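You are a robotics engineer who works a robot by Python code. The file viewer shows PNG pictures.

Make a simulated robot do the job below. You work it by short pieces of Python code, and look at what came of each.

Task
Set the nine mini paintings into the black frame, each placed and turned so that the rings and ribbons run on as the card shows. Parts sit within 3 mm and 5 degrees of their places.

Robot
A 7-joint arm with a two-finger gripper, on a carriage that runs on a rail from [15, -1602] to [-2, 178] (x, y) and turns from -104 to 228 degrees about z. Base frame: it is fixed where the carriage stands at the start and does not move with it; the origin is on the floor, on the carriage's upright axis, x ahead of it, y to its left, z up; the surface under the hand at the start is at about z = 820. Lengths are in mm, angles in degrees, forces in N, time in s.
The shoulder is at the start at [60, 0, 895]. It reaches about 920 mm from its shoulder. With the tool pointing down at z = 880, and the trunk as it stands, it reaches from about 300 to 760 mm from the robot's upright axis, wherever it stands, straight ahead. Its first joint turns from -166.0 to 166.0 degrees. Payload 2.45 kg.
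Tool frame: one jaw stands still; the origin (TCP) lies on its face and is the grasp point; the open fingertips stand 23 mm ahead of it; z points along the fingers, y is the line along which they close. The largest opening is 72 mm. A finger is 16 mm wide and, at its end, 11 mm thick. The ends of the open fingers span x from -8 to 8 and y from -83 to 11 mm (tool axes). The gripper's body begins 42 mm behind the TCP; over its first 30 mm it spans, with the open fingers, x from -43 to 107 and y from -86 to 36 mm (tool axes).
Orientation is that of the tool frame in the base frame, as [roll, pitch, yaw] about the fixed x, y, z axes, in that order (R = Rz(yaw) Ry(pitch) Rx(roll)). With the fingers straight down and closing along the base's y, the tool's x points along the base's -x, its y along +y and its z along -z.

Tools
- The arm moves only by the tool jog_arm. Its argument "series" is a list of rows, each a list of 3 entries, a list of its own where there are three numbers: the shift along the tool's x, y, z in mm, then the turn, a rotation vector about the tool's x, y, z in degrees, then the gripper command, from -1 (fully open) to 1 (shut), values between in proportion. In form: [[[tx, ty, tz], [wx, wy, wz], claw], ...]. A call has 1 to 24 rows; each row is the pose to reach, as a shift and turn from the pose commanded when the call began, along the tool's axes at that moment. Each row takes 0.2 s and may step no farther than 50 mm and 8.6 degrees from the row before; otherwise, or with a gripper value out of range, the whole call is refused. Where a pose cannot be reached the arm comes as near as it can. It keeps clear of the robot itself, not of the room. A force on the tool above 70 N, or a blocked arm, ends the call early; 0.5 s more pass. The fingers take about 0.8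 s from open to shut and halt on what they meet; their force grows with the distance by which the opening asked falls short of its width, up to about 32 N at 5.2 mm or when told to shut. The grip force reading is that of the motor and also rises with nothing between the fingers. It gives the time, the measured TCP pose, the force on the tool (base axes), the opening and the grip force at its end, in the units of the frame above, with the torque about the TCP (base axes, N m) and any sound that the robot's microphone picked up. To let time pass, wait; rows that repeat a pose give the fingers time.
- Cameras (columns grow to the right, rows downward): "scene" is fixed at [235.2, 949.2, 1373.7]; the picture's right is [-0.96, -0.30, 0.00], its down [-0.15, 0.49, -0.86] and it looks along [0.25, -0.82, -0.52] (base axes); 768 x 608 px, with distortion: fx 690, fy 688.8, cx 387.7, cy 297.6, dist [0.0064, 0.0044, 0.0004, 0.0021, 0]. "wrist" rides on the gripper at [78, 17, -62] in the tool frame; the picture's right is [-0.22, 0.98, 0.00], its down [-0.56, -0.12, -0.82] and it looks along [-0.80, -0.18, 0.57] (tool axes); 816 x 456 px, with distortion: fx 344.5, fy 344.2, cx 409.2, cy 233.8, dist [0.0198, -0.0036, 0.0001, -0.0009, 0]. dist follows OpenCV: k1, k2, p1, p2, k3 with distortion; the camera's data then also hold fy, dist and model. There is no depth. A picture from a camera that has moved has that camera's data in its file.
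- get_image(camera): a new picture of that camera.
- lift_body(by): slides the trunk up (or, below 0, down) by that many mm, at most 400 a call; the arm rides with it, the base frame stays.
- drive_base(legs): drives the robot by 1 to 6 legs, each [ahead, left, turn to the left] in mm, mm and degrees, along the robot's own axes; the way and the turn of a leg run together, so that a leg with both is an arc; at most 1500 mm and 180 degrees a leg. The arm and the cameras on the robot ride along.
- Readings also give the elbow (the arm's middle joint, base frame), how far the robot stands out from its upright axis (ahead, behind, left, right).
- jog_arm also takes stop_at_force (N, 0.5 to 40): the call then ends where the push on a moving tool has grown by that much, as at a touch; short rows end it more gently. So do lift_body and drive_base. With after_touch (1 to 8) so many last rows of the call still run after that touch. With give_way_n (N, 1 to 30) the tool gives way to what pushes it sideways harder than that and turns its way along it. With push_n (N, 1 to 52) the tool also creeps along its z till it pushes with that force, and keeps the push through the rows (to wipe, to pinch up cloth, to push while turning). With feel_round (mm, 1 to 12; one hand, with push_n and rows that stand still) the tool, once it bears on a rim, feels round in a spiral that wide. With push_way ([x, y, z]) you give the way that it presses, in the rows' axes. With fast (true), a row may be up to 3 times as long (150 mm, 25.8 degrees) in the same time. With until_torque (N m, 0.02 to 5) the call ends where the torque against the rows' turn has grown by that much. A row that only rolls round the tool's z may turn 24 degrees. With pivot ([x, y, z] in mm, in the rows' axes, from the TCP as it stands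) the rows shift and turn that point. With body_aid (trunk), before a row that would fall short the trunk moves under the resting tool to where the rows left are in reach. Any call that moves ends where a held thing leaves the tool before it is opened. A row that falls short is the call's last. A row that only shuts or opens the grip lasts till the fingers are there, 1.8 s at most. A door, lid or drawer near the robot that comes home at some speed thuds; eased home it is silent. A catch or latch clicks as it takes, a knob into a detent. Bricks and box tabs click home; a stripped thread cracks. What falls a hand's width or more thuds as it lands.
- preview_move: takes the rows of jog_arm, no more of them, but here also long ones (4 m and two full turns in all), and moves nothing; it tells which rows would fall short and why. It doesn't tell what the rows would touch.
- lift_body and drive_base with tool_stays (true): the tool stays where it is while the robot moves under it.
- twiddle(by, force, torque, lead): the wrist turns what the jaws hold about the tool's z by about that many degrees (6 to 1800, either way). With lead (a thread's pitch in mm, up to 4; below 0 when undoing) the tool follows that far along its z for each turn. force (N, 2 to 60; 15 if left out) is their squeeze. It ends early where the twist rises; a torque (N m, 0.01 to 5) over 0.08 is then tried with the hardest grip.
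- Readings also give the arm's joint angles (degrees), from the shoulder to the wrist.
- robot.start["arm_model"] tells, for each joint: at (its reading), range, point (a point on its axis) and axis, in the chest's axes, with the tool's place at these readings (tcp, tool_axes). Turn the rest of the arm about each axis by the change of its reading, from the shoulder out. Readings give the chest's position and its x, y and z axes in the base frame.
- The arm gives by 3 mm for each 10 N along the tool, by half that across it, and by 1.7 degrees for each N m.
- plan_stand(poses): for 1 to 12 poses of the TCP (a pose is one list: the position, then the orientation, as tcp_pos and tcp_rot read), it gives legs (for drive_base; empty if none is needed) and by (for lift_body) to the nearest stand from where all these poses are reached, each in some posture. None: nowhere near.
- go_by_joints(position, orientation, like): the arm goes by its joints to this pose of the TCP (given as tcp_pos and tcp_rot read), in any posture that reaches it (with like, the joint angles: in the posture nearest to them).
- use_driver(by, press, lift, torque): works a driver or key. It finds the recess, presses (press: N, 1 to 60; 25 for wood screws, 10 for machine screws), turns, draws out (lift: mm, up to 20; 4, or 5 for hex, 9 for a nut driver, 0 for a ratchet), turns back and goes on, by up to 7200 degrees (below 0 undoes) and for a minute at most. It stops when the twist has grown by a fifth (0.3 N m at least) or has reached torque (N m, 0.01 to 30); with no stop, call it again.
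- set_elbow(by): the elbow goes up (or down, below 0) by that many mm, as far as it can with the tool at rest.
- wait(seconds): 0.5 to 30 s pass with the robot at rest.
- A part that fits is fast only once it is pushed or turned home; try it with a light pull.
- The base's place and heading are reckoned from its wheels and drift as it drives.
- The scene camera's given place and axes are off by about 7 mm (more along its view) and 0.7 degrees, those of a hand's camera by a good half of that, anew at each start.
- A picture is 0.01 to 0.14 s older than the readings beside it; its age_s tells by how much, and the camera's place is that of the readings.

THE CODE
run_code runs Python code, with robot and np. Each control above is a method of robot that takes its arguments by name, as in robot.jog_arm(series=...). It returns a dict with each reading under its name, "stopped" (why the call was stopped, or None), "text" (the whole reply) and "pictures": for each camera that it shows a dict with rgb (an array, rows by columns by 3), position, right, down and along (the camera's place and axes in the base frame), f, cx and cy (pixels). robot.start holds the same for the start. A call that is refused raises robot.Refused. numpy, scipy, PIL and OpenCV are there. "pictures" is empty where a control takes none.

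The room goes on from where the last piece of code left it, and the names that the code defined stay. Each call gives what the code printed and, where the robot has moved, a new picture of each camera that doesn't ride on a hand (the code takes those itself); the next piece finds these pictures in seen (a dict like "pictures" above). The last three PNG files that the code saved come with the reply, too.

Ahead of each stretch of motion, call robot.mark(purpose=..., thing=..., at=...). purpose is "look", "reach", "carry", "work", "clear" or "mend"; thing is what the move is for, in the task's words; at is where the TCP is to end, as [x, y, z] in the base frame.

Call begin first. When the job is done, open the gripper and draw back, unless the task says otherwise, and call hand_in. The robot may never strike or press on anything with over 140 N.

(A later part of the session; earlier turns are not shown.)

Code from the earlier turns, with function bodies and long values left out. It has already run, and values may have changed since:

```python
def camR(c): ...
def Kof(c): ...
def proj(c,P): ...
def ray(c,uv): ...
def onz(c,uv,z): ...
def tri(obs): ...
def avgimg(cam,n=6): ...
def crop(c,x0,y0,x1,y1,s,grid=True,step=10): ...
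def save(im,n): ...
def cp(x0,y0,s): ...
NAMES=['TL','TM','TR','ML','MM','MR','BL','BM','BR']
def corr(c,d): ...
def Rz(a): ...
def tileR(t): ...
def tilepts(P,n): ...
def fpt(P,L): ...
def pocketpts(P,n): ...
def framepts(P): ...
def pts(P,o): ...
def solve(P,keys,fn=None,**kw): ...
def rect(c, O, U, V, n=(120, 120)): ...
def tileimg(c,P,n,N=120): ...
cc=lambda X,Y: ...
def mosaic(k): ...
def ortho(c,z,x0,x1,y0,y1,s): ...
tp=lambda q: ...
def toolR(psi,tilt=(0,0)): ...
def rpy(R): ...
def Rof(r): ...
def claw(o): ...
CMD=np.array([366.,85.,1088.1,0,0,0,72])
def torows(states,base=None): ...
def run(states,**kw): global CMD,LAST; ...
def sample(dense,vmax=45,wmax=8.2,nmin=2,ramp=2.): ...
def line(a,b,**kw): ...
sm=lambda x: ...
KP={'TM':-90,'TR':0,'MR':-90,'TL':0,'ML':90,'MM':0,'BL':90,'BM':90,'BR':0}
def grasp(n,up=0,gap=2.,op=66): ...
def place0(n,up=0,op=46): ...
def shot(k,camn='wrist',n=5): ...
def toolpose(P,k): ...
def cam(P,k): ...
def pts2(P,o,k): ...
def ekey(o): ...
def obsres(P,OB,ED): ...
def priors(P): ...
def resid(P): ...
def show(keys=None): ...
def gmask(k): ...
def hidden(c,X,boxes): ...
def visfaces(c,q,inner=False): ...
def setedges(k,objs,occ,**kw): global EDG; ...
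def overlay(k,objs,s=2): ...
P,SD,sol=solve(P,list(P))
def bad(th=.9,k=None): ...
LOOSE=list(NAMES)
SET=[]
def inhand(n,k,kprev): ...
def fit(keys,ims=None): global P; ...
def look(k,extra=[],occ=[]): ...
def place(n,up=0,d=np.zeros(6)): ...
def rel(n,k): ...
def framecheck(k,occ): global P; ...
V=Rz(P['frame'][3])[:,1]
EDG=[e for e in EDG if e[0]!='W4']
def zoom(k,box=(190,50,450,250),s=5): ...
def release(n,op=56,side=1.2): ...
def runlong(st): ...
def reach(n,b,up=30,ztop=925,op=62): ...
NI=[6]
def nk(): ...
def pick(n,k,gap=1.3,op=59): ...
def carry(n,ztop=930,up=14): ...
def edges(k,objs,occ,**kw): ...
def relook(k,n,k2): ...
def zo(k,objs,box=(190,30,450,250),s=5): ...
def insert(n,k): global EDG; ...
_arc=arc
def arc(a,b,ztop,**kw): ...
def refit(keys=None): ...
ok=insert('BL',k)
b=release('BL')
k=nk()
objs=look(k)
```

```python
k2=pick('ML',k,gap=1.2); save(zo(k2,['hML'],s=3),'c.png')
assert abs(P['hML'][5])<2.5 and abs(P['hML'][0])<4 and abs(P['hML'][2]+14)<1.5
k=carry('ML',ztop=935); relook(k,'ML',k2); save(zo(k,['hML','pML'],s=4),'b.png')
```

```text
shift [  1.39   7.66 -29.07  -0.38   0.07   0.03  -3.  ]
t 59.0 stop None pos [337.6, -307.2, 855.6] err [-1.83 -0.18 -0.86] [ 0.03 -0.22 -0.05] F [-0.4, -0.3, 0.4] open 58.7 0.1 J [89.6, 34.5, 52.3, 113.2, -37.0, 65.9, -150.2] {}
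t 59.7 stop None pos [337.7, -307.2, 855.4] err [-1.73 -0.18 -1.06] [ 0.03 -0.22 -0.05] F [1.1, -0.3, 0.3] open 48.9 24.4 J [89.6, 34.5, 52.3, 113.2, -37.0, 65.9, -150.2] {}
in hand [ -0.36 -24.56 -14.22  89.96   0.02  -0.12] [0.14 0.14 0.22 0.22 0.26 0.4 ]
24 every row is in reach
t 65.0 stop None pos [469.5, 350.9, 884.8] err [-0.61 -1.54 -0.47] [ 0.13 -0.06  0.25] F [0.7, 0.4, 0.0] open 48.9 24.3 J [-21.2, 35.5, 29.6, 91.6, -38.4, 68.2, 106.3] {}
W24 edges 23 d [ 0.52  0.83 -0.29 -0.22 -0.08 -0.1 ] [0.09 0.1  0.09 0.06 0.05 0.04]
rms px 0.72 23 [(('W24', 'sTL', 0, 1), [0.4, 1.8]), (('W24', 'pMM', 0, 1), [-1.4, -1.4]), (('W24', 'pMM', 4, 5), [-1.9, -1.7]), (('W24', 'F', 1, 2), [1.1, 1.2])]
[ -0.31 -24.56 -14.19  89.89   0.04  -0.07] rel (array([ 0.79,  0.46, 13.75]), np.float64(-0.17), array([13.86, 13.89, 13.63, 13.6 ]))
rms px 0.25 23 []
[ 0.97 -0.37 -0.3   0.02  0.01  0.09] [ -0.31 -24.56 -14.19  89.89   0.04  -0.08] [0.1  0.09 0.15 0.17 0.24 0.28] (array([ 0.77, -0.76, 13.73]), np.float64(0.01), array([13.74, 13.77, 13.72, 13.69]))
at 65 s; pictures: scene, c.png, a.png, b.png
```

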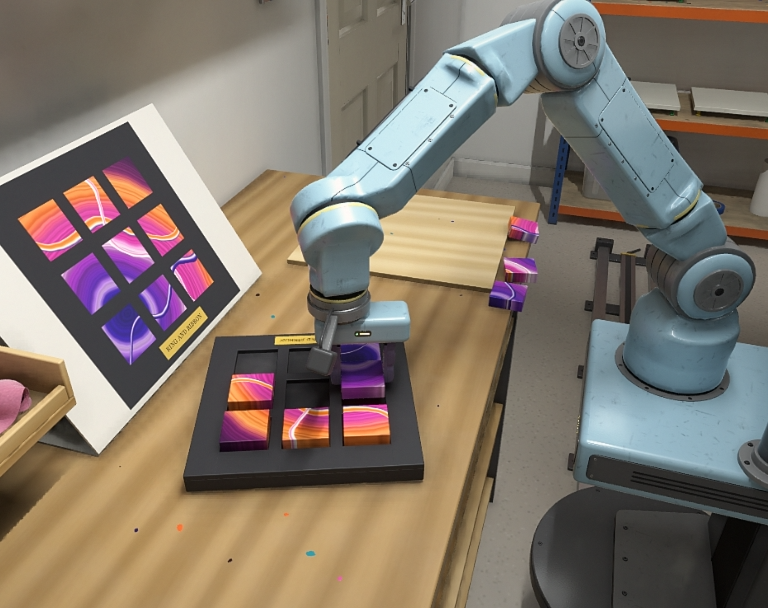

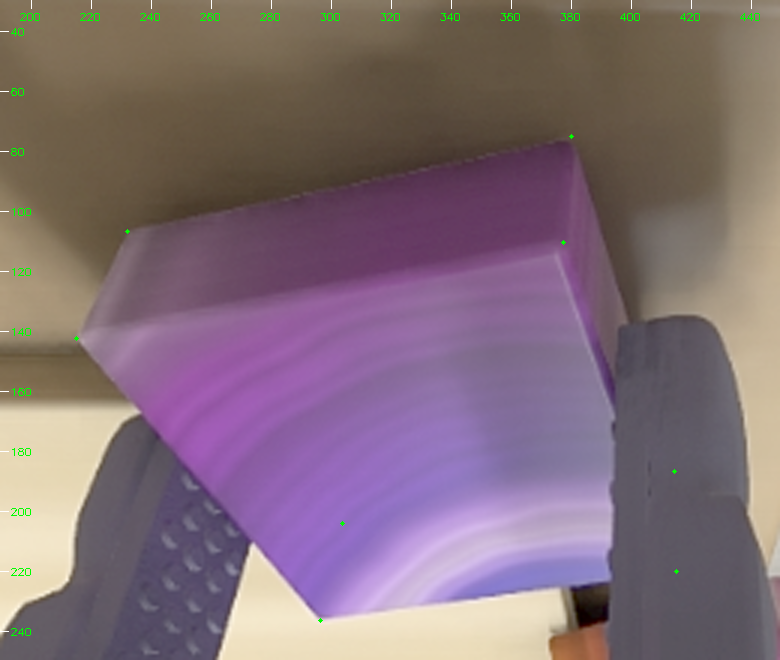

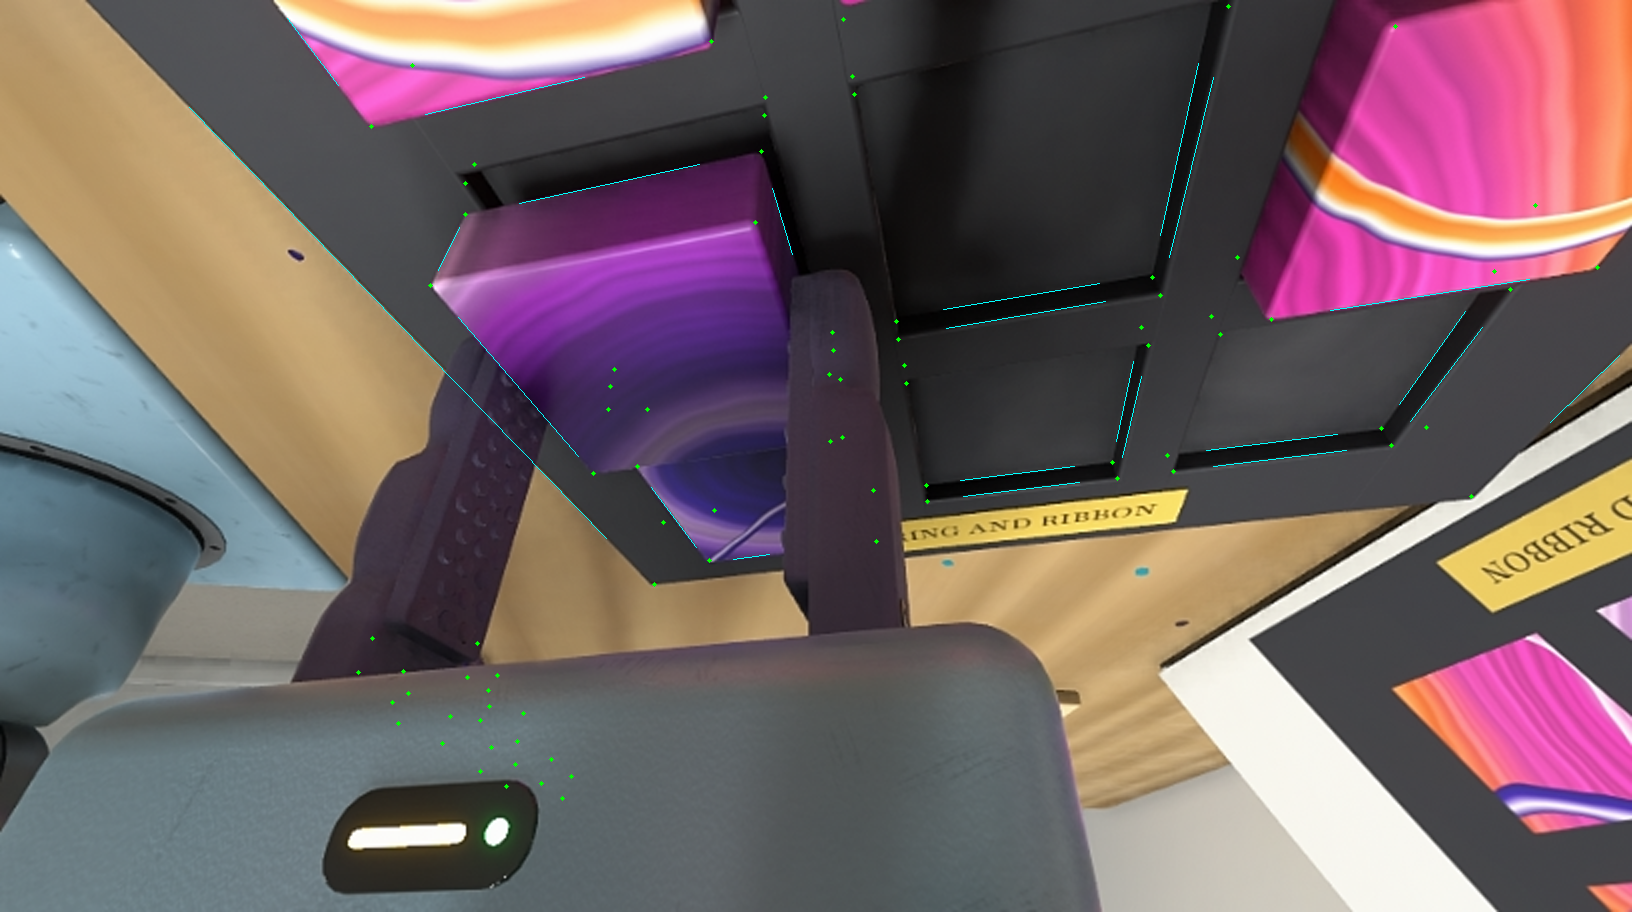

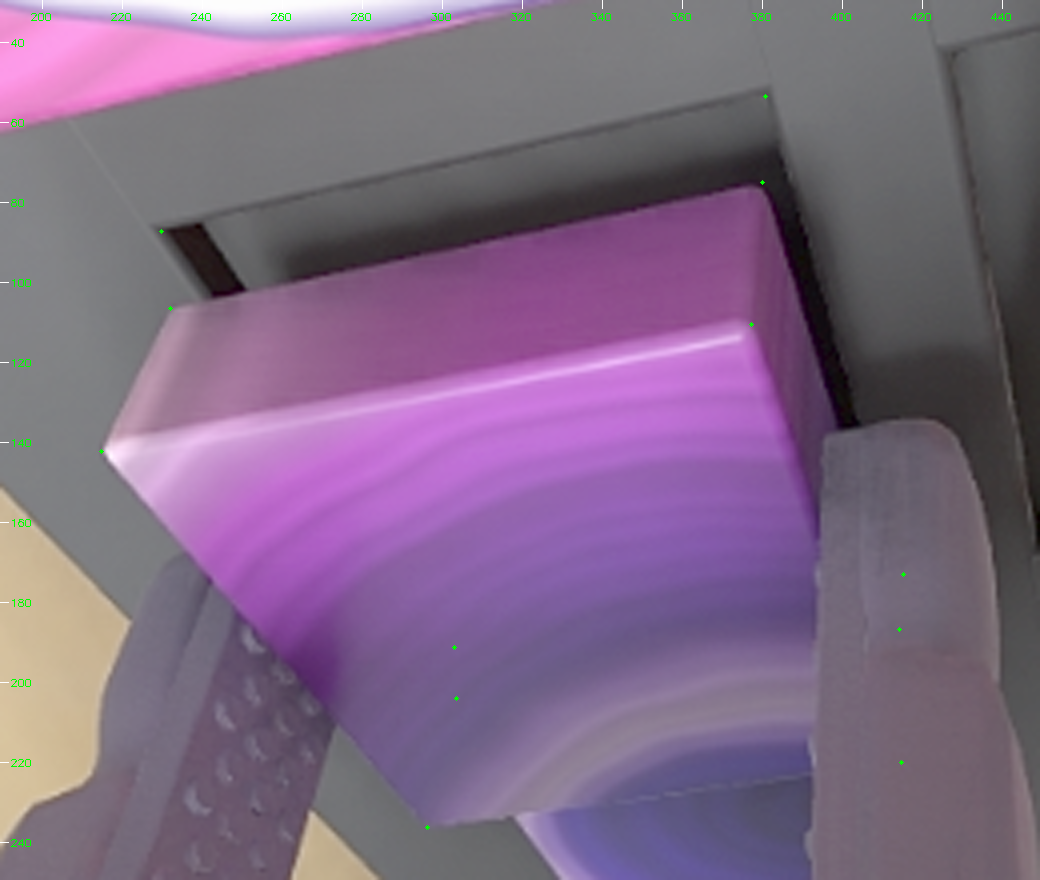

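```python
P['d'+k][:2]*=.8
ok=insert('ML',k); print(ok)
if ok:
    b=release('ML'); r=reach('MM',b,up=100,ztop=951.4)
    r=robot.lift_body(by=-65); LAST=r; print(r['text']); CMD[2]-=65; print(CMD)
    k=nk(); objs=look(k); refit(); setedges(k,LOOSE,LOOSE,rng=2.5); refit(); bad(1,k); show(['MM','BM','d'+k]); save(overlay(k,objs),'a.png')
    print(robot.preview_move(series=torows([grasp('MM')]))['text'])
```

```text
shift [ -0.81   0.35 -14.63  -0.01   0.     0.     0.  ]
t 66.4 stop stopped in row 3: the force on the tool changed by as much as was asked; the commanded pose now lies on the row's line, as far along as the tool got pos [469.3, 352.1, 871.0] err [-0.   -0.7   0.36] [0.09 0.04 0.27] F [-0.1, -0.2, 0.5] open 48.9 23.9 J [-21.5, 36.4, 29.2, 92.7, -38.2, 66.0, 107.4] {}
[-0.04, 0.02, -0.05]
W25 edges 19 d [ 0.79 -0.69  0.89  0.02  0.09  0.19] [0.06 0.06 0.06 0.04 0.04 0.04]
rms px 0.23 19 []
seated (array([-0.18, -0.39,  0.33]), np.float64(0.11), array([0.35, 0.33, 0.3 , 0.33]))
False
at 66 s; pictures: scene, b.png
```

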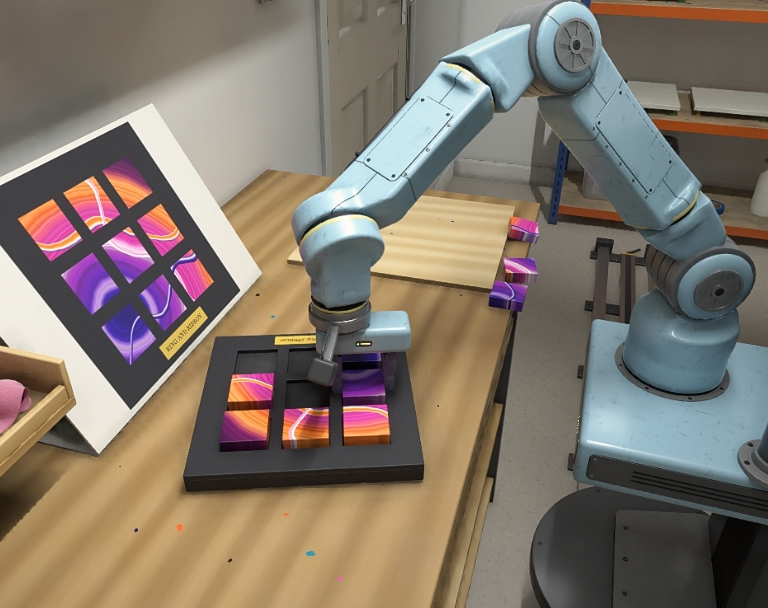

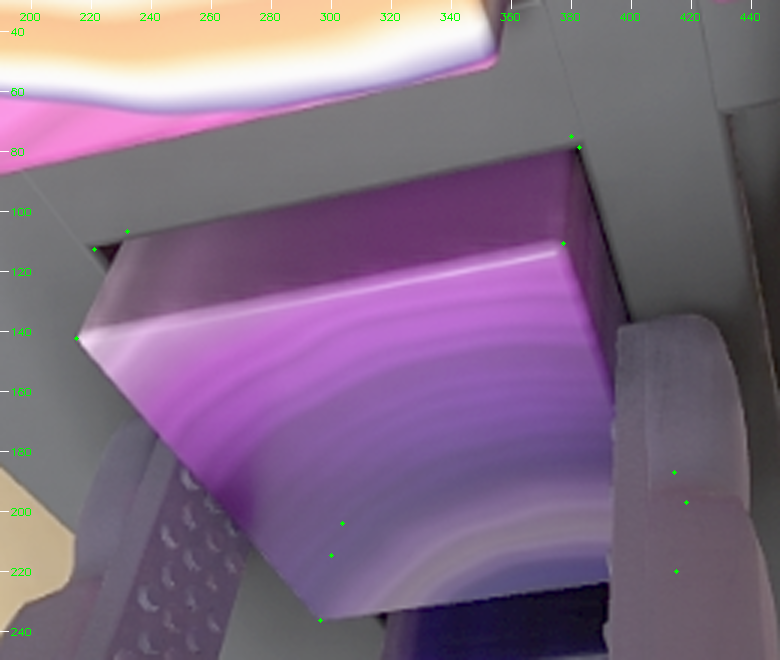

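```python
CMD[2]+=.8
b=release('ML'); r=reach('MM',b,up=100,ztop=951.4)
r=robot.lift_body(by=-65); LAST=r; print(r['text']); CMD[2]-=65; print(CMD)
k=nk(); objs=look(k); refit(); setedges(k,LOOSE,LOOSE,rng=2.5); refit(); bad(1,k); show(['MM','BM','d'+k]); save(overlay(k,objs),'a.png')
print(robot.preview_move(series=torows([grasp('MM')]))['text'])
```

```text
t 67.0 stop None pos [469.3, 352.1, 871.0] err [-0.   -0.7  -0.44] [0.09 0.04 0.27] F [0.6, 0.2, 0.3] open 56.1 0.0 J [-21.5, 36.4, 29.2, 92.7, -38.2, 66.0, 107.4] {}
14 every row is in reach
t 70.2 stop None pos [306.5, -12.8, 952.2] err [ 1.11 -0.09  0.76] [ 0.03  0.31 -0.15] F [0.0, -0.2, -0.3] open 62.3 0.0 J [25.3, -10.6, 19.2, 137.9, -12.1, 61.3, -38.9] {}
time_s: 71.6
tcp_pos: [304.2, -12.6, 887.3]
tcp_rot: [180.0, -0.3, -166.7]
force: [0.0, 1.0, 0.0]
torque: [-0.03, -0.02, 0.0]
opening: 62.3
grasp_force: 0.1
joint angles: [25.3, -10.7, 19.4, 137.9, -12.3, 61.3, -38.7]
elbow: [28.6, 26.2, 1236.8]
trunk travel left (down, up): [-314.0, 276.0]
robot x, y, heading: [-1.2, -1.9, -0.2]
stands out: [366.0, 228.0, 389.0, 1813.0]
chest position: [0.6, 0.8, 830.6]
chest axes: [[1.0, 0.0, 0.0], [0.0, 1.0, 0.0], [0.0, 0.0, 1.0]]
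[305.39 -12.71 886.44  13.45  -0.     0.    62.  ]
W26 edges 28 d [ 0.91  0.5   0.64 -0.29  0.09 -0.22] [0.08 0.08 0.09 0.04 0.06 0.03]
rms px 0.38 28 []
rms px 0.32 28 []
MM [311.65 -38.67 837.45  13.66  -0.     0.  ] [0.11 0.09 0.05 0.19 0.02 0.02]
BM [317.16  46.23 837.45 -90.73   0.    -0.  ] [0.04 0.07 0.04 0.1  0.02 0.02]
dW26 [ 1.01  0.42  0.62 -0.25  0.14 -0.18] [0.13 0.12 0.12 0.05 0.07 0.04]
every row is in reach
at 72 s; pictures: scene, a.png
```

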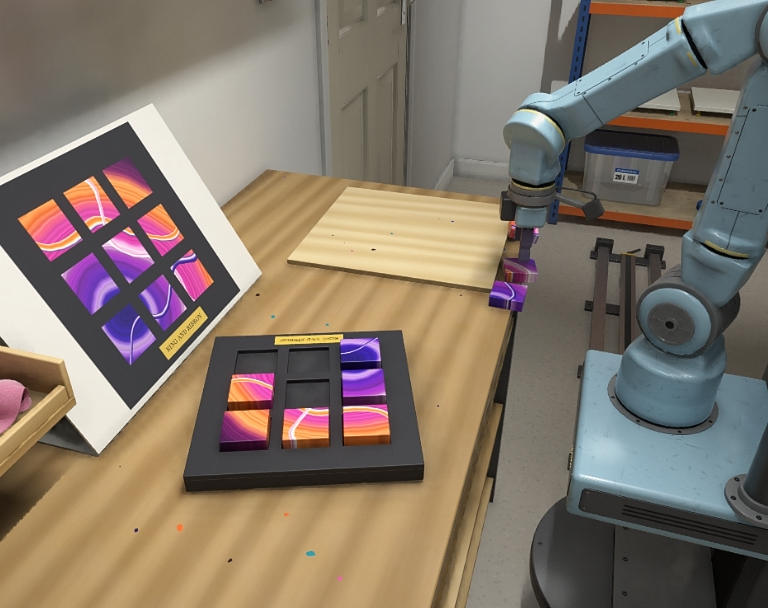

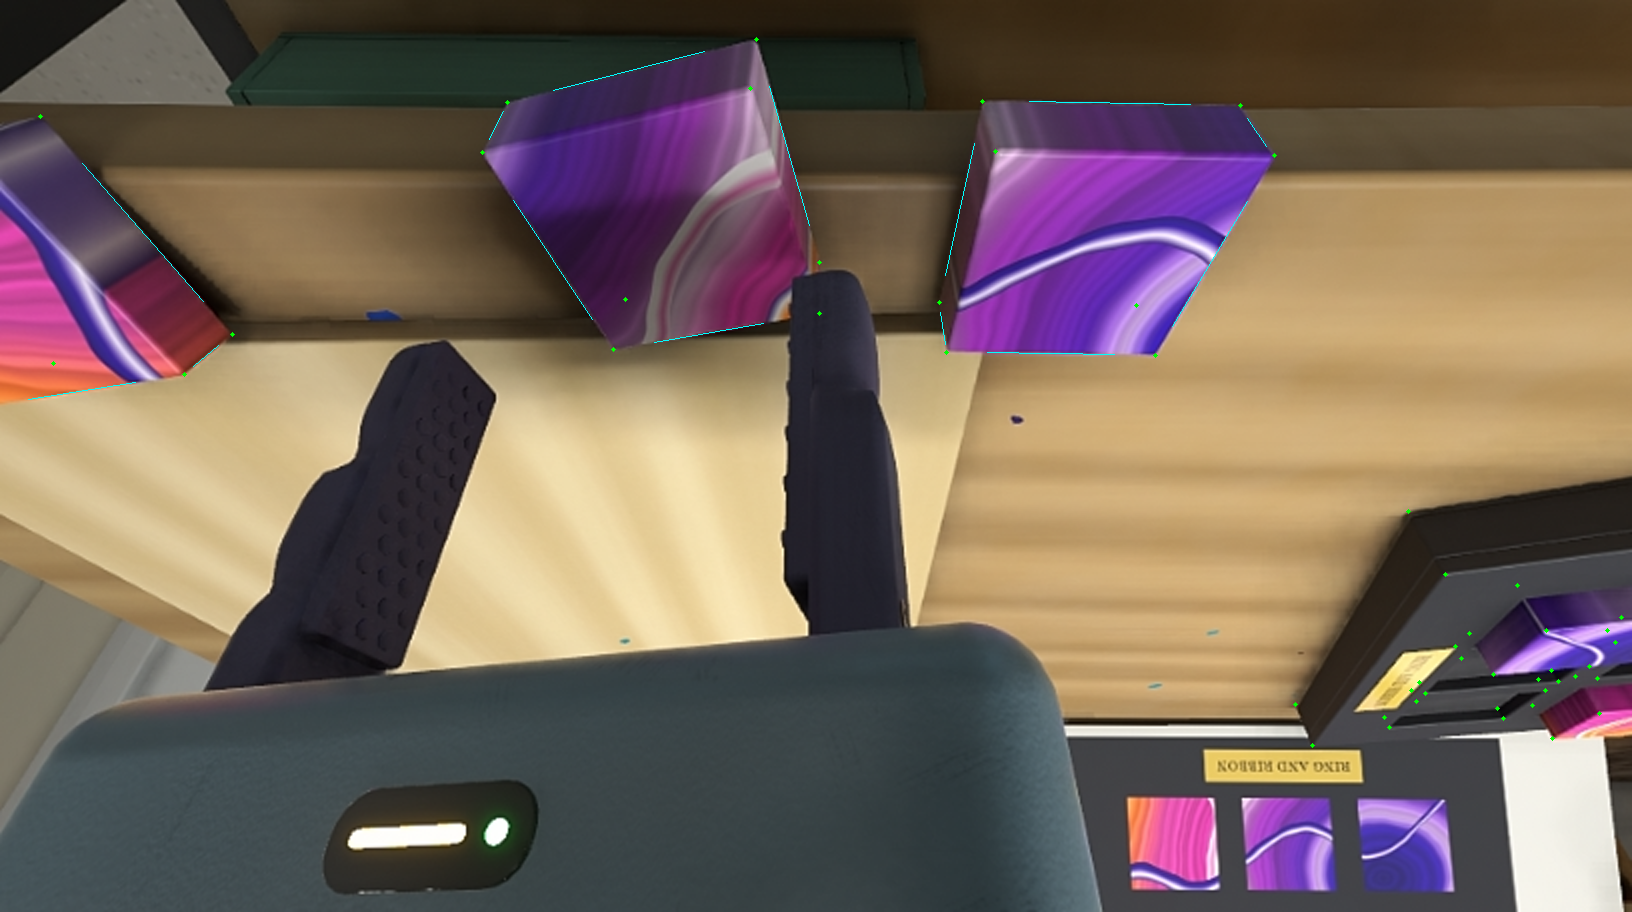

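```python
e=onz(cam(P,k),[[200,85],[450,87.5],[700,86]],P['zs'][0]); print('edge',e)
assert P['MM'][0]-e[:2,0].mean()>1
k2=pick('MM',k,gap=1.4)
assert abs(P['hMM'][0])<4 and abs(P['hMM'][2]+14)<1.5
k=carry('MM',ztop=930); relook(k,'MM',k2); save(zo(k,['hMM','pMM'],s=4),'b.png')
p,R=toolpose(P,k); print('TM in tool',(tilepts(P,'sTM')[:4]-p)@R)
c=cam(P,k); d=ray(c,[[430,141],[435,155],[438,175],[439,195]])@R; o=R.T@(c['position']-p)
for x in(7,0,-7): print(x,(o+d*((x-o[0])/d[:,0])[:,None])[:,1:].round(1).tolist())
```

```text
edge [[307.99 -95.38 820.18]
 [307.61   7.99 820.18]
 [306.52 111.4  820.18]]
shift [ -0.91  -1.04 -35.61   0.39  -0.    -0.    -3.  ]
t 72.4 stop None pos [305.2, -12.9, 850.7] err [ 0.72  0.85 -0.13] [-0.14  0.17  0.06] F [0.7, 0.9, -1.3] open 58.7 0.0 J [25.1, -6.9, 20.2, 142.2, -10.4, 51.8, -34.9] {}
t 73.2 stop None pos [305.2, -12.9, 851.0] err [0.72 0.85 0.17] [-0.12  0.07  0.06] F [0.7, -0.4, 0.4] open 48.7 24.5 J [25.1, -6.9, 20.2, 142.2, -10.4, 51.8, -34.9] {}
in hand [ -0.11 -24.59 -14.18  -0.04   0.01  -0.12] [0.15 0.14 0.23 0.23 0.26 0.31]
14 every row is in reach
t 76.5 stop None pos [501.2, 391.0, 888.1] err [1.74 0.15 2.87] [ 0.07 -0.19 -0.14] F [0.6, 0.1, -0.5] open 48.7 24.0 J [-21.6, 40.1, 36.9, 73.1, -49.7, 88.3, 10.8] {}
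W28 edges 21 d [ 0.06  0.21  1.14 -0.12 -0.42 -0.36] [0.1  0.09 0.09 0.05 0.06 0.06]
rms px 0.45 21 []
[ -0.08 -24.54 -14.1    0.11   0.09   0.01] rel (array([ 0.15,  0.11, 15.33]), np.float64(-0.21), array([15.26, 15.55, 15.4 , 15.11]))
rms px 0.23 21 []
[ 0.33  0.41  1.26 -0.22 -0.18 -0.04] [ -0.08 -24.54 -14.12   0.11   0.07   0.  ] [0.09 0.09 0.14 0.17 0.23 0.22] (array([ 0.48,  0.18, 15.43]), np.float64(0.11), array([15.49, 15.55, 15.38, 15.31]))
TM in tool [[ 25.56  16.59  29.26]
 [-23.78  16.91  29.33]
 [-23.46  66.25  29.08]
 [ 25.87  65.93  29.01]]
7 [[11.6, 19.9], [12.9, 13.2], [13.3, 4.7], [13.2, -3.0]]
0 [[10.7, 28.4], [12.1, 21.0], [12.6, 11.6], [12.5, 3.3]]
-7 [[9.9, 36.8], [11.4, 28.8], [11.9, 18.6], [11.8, 9.5]]
at 76 s; pictures: scene, a.png, b.png
```

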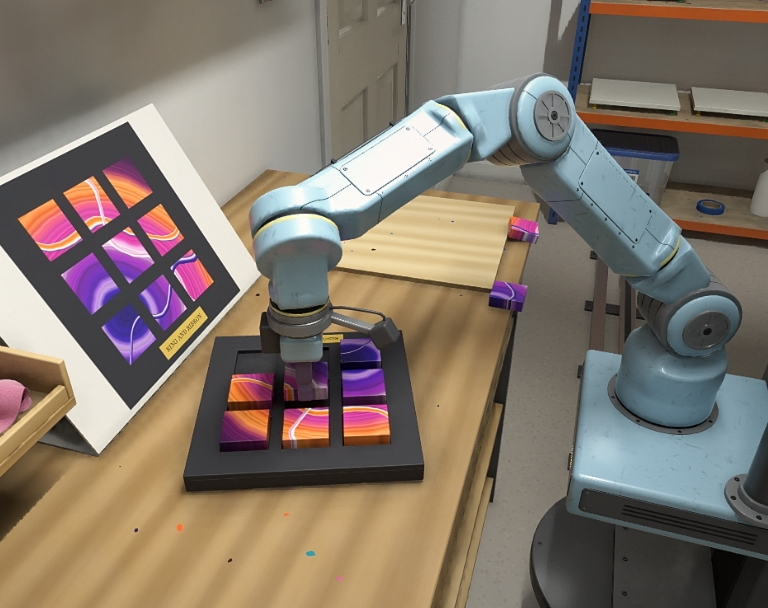

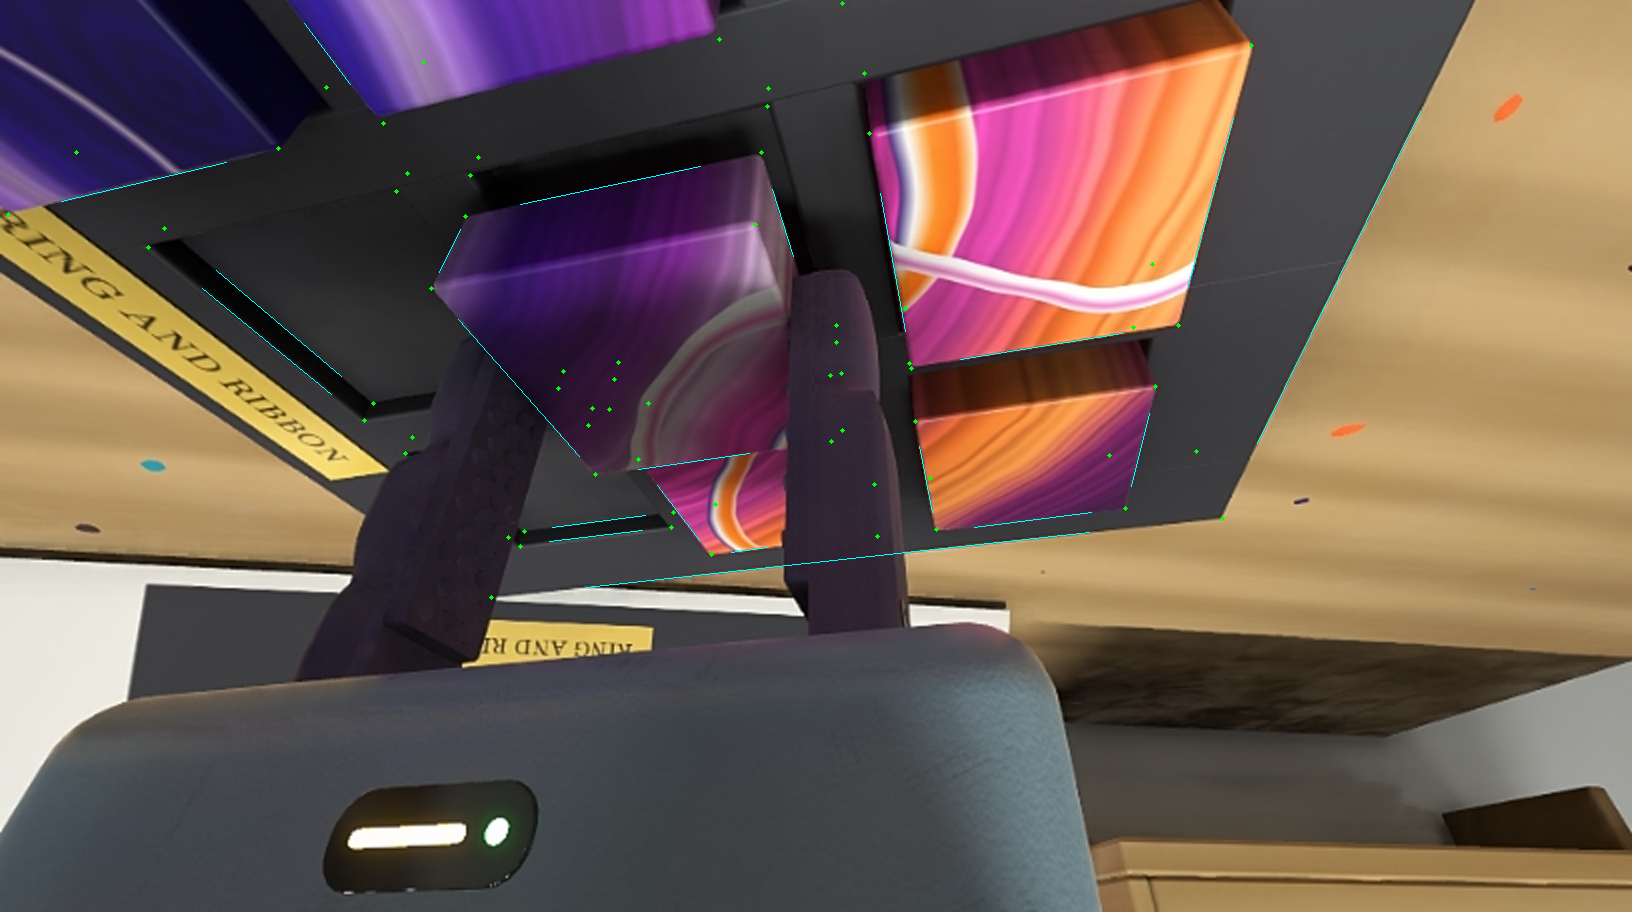

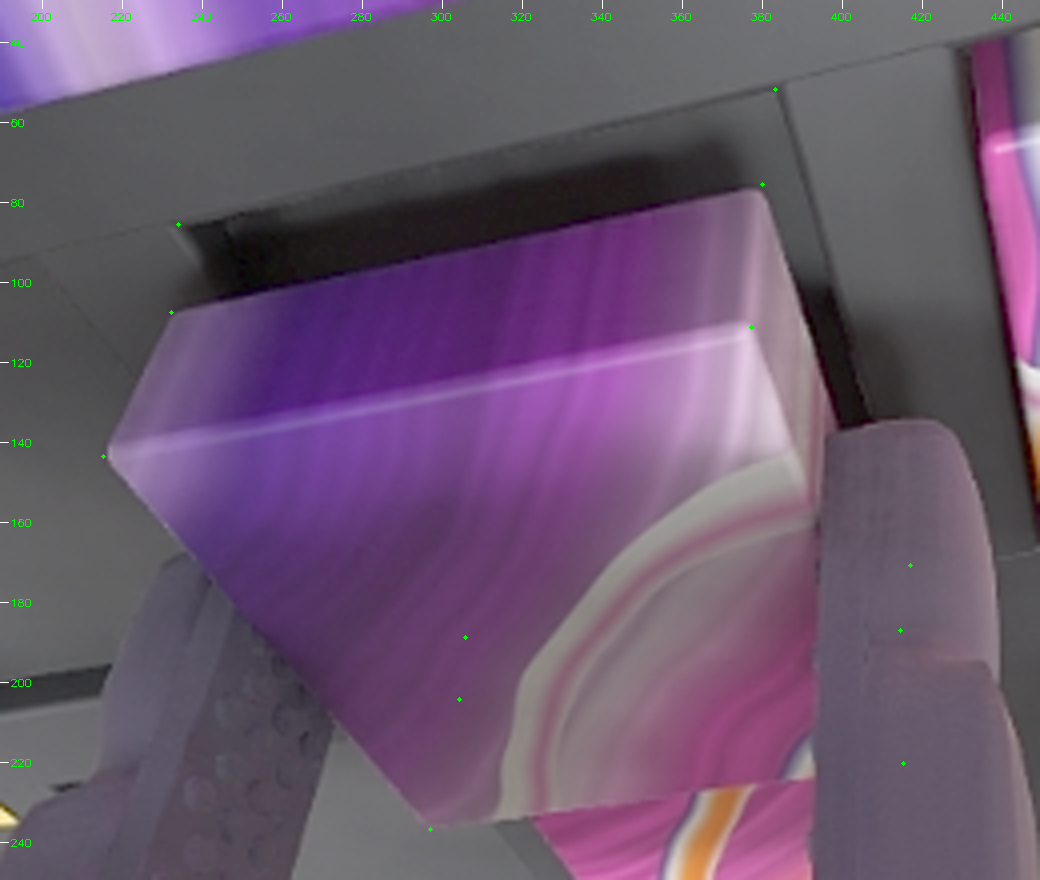

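```python
P['d'+k][:2]*=.6; P['d'+k][2]-=.2
ok=insert('MM',k); print(ok)
if ok:
    b=release('MM'); r=reach('BM',b); k=nk(); objs=look(k); refit(); setedges(k,LOOSE,LOOSE,rng=2.5); refit(); show(['BM','d'+k]); save(overlay(k,objs),'a.png')
```

```text
shift [ -0.1   -0.29 -16.02  -0.11   0.     0.     0.  ]
t 77.6 stop None pos [500.0, 390.1, 871.0] err [ 0.65 -0.46  1.79] [-0.24 -0.2   0.07] F [0.2, 0.4, 3.6] open 48.7 24.3 J [-21.5, 40.8, 36.7, 74.6, -49.3, 85.8, 12.3] {}
[-0.08, 0.04, 0.01]
W29 edges 13 d [ 1.2   0.88  0.57  0.11 -0.93 -0.36] [0.21 0.12 0.08 0.07 0.06 0.06]
rms px 0.86 13 [(('W29', 'sTM', 0, 1), [-2.3, -1.1]), (('W29', 'sMR', 0, 1), [-1.5, -0.4]), (('W29', 'F', 1, 2), [0.5, 1.4]), (('W29', 'F', 2, 3), [-0.1, -1.7])]
seated (array([ 1.52,  0.09, -1.28]), np.float64(-0.32), array([-1.6 , -0.82, -0.97, -1.74]))
False
at 78 s; pictures: scene, b.png
```

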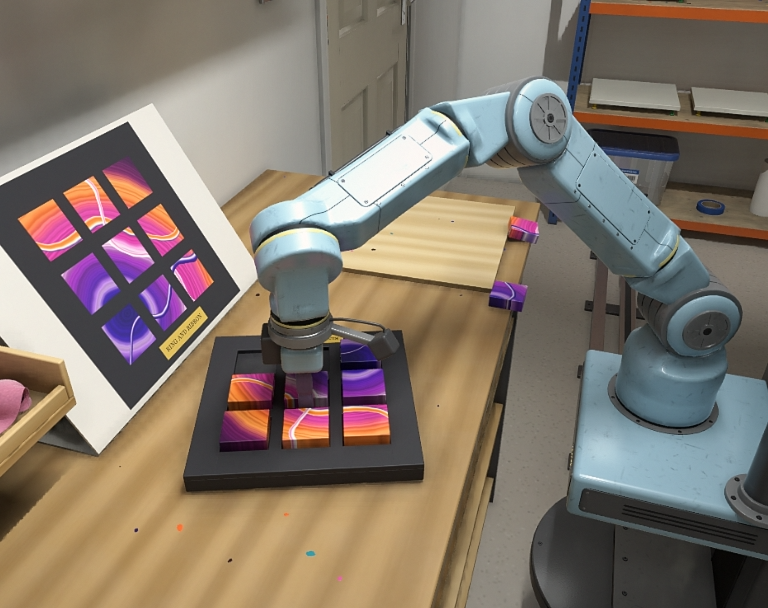

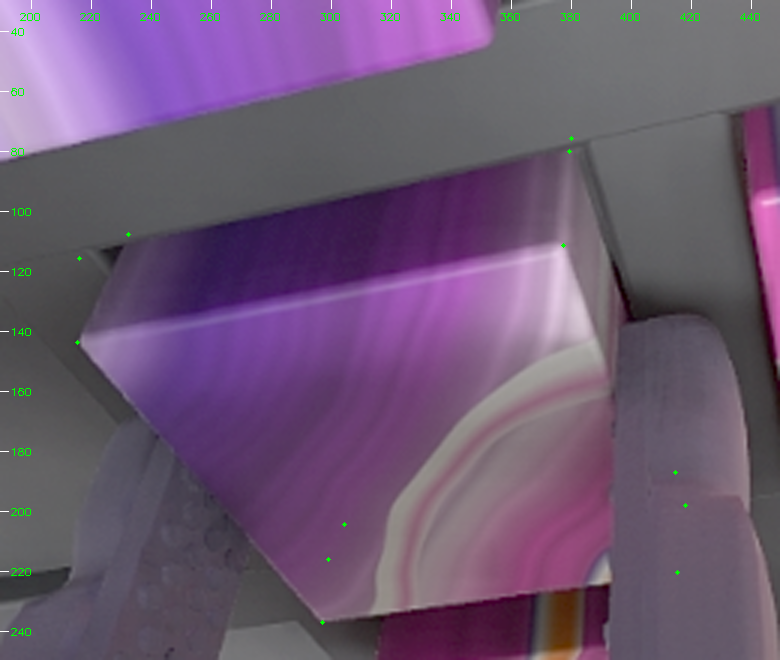

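```python
def look(k,extra=[],occ=[],new=True,init=None):
    if new: c=shot(k); c['cmd'][6]=LAST['opening']
    P['d'+k]=np.r_[0,0,.5+max(0,LAST['force'][2])*.35,0,0,0] if init is None else np.array(init,float)
    objs=LOOSE+['s'+n for n in SET]+['p'+n for n in NAMES if n not in SET]+['F']+extra; oc=LOOSE+['s'+n for n in SET]+extra+occ
    for rg in(6,4,2.5):
        ne=setedges(k,objs,oc,rng=rg); fit(['d'+k],[k])
    print(k,'edges',ne,'d',P['d'+k],SD['d'+k]); bad(1.2,k); return objs
look('W29',[],['hMM'],new=False,init=[0,0,2.1,0,0,0]); e=rel('MM','W29'); print(e); save(zo('W29',['hMM','pMM'],s=3),'b.png')
EDG=[x for x in EDG if x[0]!='W29']; del P['dW29']
if abs(e[0][2])<1 and np.abs(e[0][:2]).max()<1.3:
    b=release('MM'); r=reach('BM',b); k=nk(); objs=look(k); refit(); setedges(k,LOOSE,LOOSE,rng=2.5); refit(); show(['BM','d'+k]); save(overlay(k,objs),'a.png')
```

```text
W29 edges 18 d [ 1.22  0.39  2.02 -0.43 -0.1   0.  ] [0.05 0.05 0.05 0.04 0.04 0.04]
rms px 0.39 18 []
(array([ 0.99, -0.49,  0.25]), np.float64(0.04), array([0.43, 0.38, 0.06, 0.12]))
t 78.2 stop None pos [499.1, 391.8, 870.1] err [-0.25  1.24  0.89] [-0.24 -0.2   0.07] F [-1.3, 1.7, 0.2] open 55.7 0.1 J [-21.5, 40.8, 36.7, 74.7, -49.3, 85.7, 12.4] {}
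13 every row is in reach
t 81.3 stop None pos [317.5, 72.1, 880.5] err [ 0.   -0.8  -0.95] [-0.   -0.1  -0.07] F [0.2, -0.1, 0.4] open 62.1 0.0 J [16.0, -7.4, 28.9, 135.8, -11.4, 59.3, -5.3] {}
W30 edges 14 d [ 0.73  0.01  0.45 -0.09 -0.03  0.02] [0.08 0.11 0.12 0.04 0.06 0.03]
rms px 0.38 14 []
BM [317.15  46.24 837.45 -90.75   0.    -0.  ] [0.04 0.07 0.04 0.09 0.02 0.02]
dW30 [ 0.84 -0.09  0.32 -0.08 -0.04 -0.01] [0.1  0.13 0.15 0.05 0.06 0.04]
at 81 s; pictures: scene, b.png, a.png
```

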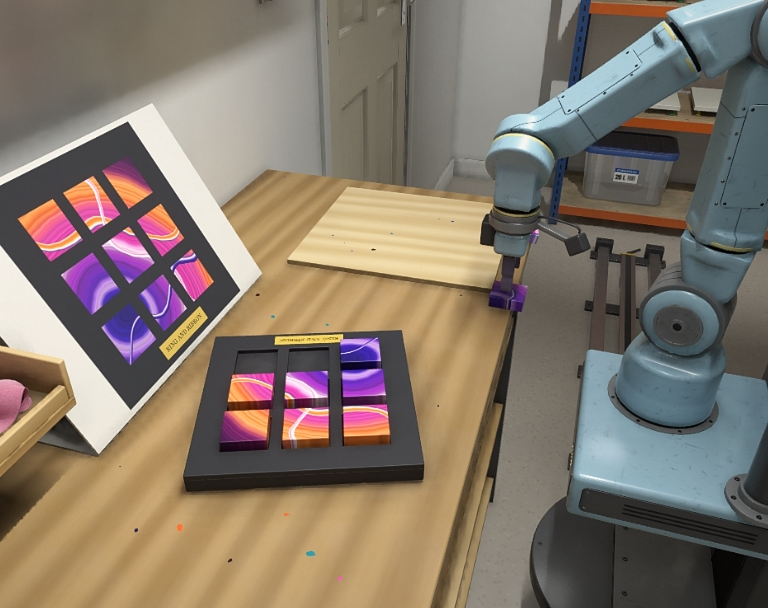

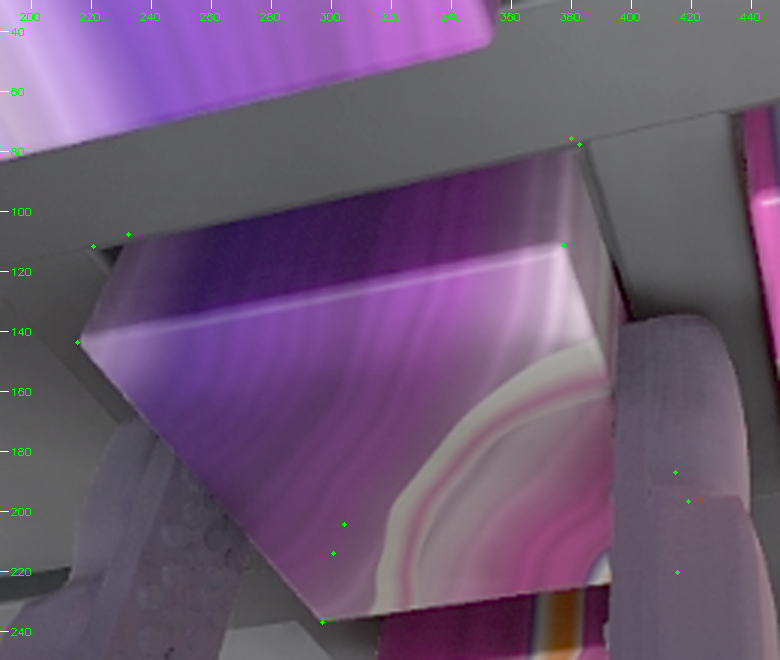

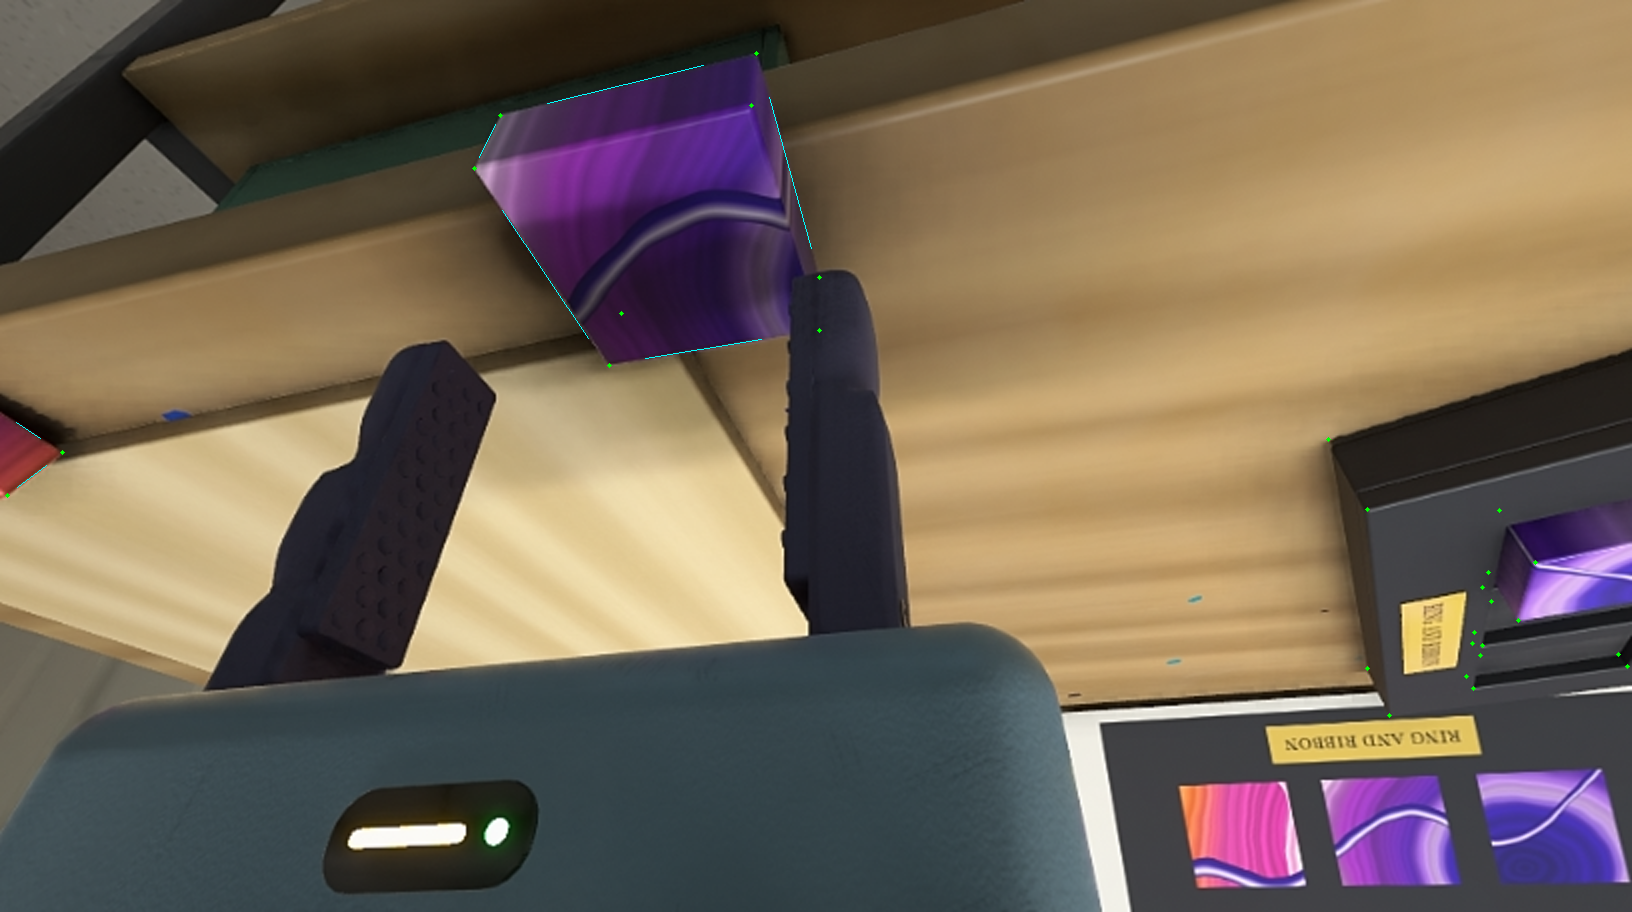

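```python
k2=pick('BM',k,gap=1.4)
assert abs(P['hBM'][0])<4 and abs(P['hBM'][2]+14)<1.5
k=carry('BM',ztop=930); objs=relook(k,'BM',k2); save(overlay(k,objs),'a.png'); save(zo(k,['hBM','pBM'],s=4),'b.png')
p,R=toolpose(P,k); print('BL in tool',(tilepts(P,'sBL')[:4]-p)@R)
```

```text
shift [ -0.84  -0.5  -30.32  -0.01  -0.    -0.    -3.  ]
t 82.1 stop None pos [316.9, 72.8, 851.7] err [0.25 0.4  0.57] [-0.    0.    0.04] F [0.8, 0.2, 0.1] open 59.0 0.1 J [15.6, -3.9, 30.1, 139.2, -10.8, 51.4, -0.4] {}
t 82.9 stop None pos [316.7, 72.8, 852.0] err [0.05 0.4  0.87] [-0.    0.    0.04] F [-1.0, 0.0, 0.8] open 48.5 24.3 J [15.6, -4.0, 30.1, 139.2, -10.8, 51.5, -0.4] {}
in hand [ -0.79 -24.59 -14.33 -90.02  -0.04   0.07] [0.14 0.14 0.23 0.22 0.26 0.31]
18 every row is in reach
t 87.0 stop None pos [509.9, 297.9, 885.5] err [ 0.34 -0.45  0.11] [-0.32 -0.02  0.08] F [0.2, -0.5, -0.5] open 48.5 24.0 J [-5.5, 35.3, 45.3, 85.5, -50.0, 83.2, -81.2] {}
W32 edges 19 d [ 0.7  -0.45  0.64 -0.23 -0.16  0.07] [0.18 0.23 0.11 0.07 0.06 0.05]
rms px 0.49 19 [(('W32', 'sML', 3, 0), [1.5, 1.4])]
[ -0.78 -24.56 -14.29 -90.03  -0.13   0.13] rel (array([ 0.52, -0.8 , 14.71]), np.float64(0.05), array([14.81, 14.97, 14.62, 14.46]))
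rms px 0.15 20 []
[ 0.59 -0.16  0.76 -0.19 -0.13  0.07] [ -0.77 -24.57 -14.29 -90.03  -0.13   0.13] [0.09 0.09 0.14 0.16 0.23 0.22] (array([ 0.52, -0.46, 14.83]), np.float64(0.06), array([14.9 , 15.06, 14.75, 14.6 ]))
BL in tool [[ 25.    66.44  29.14]
 [ 25.12  17.1   29.19]
 [-24.22  16.98  28.99]
 [-24.34  66.32  28.94]]
at 87 s; pictures: scene, a.png, b.png
```

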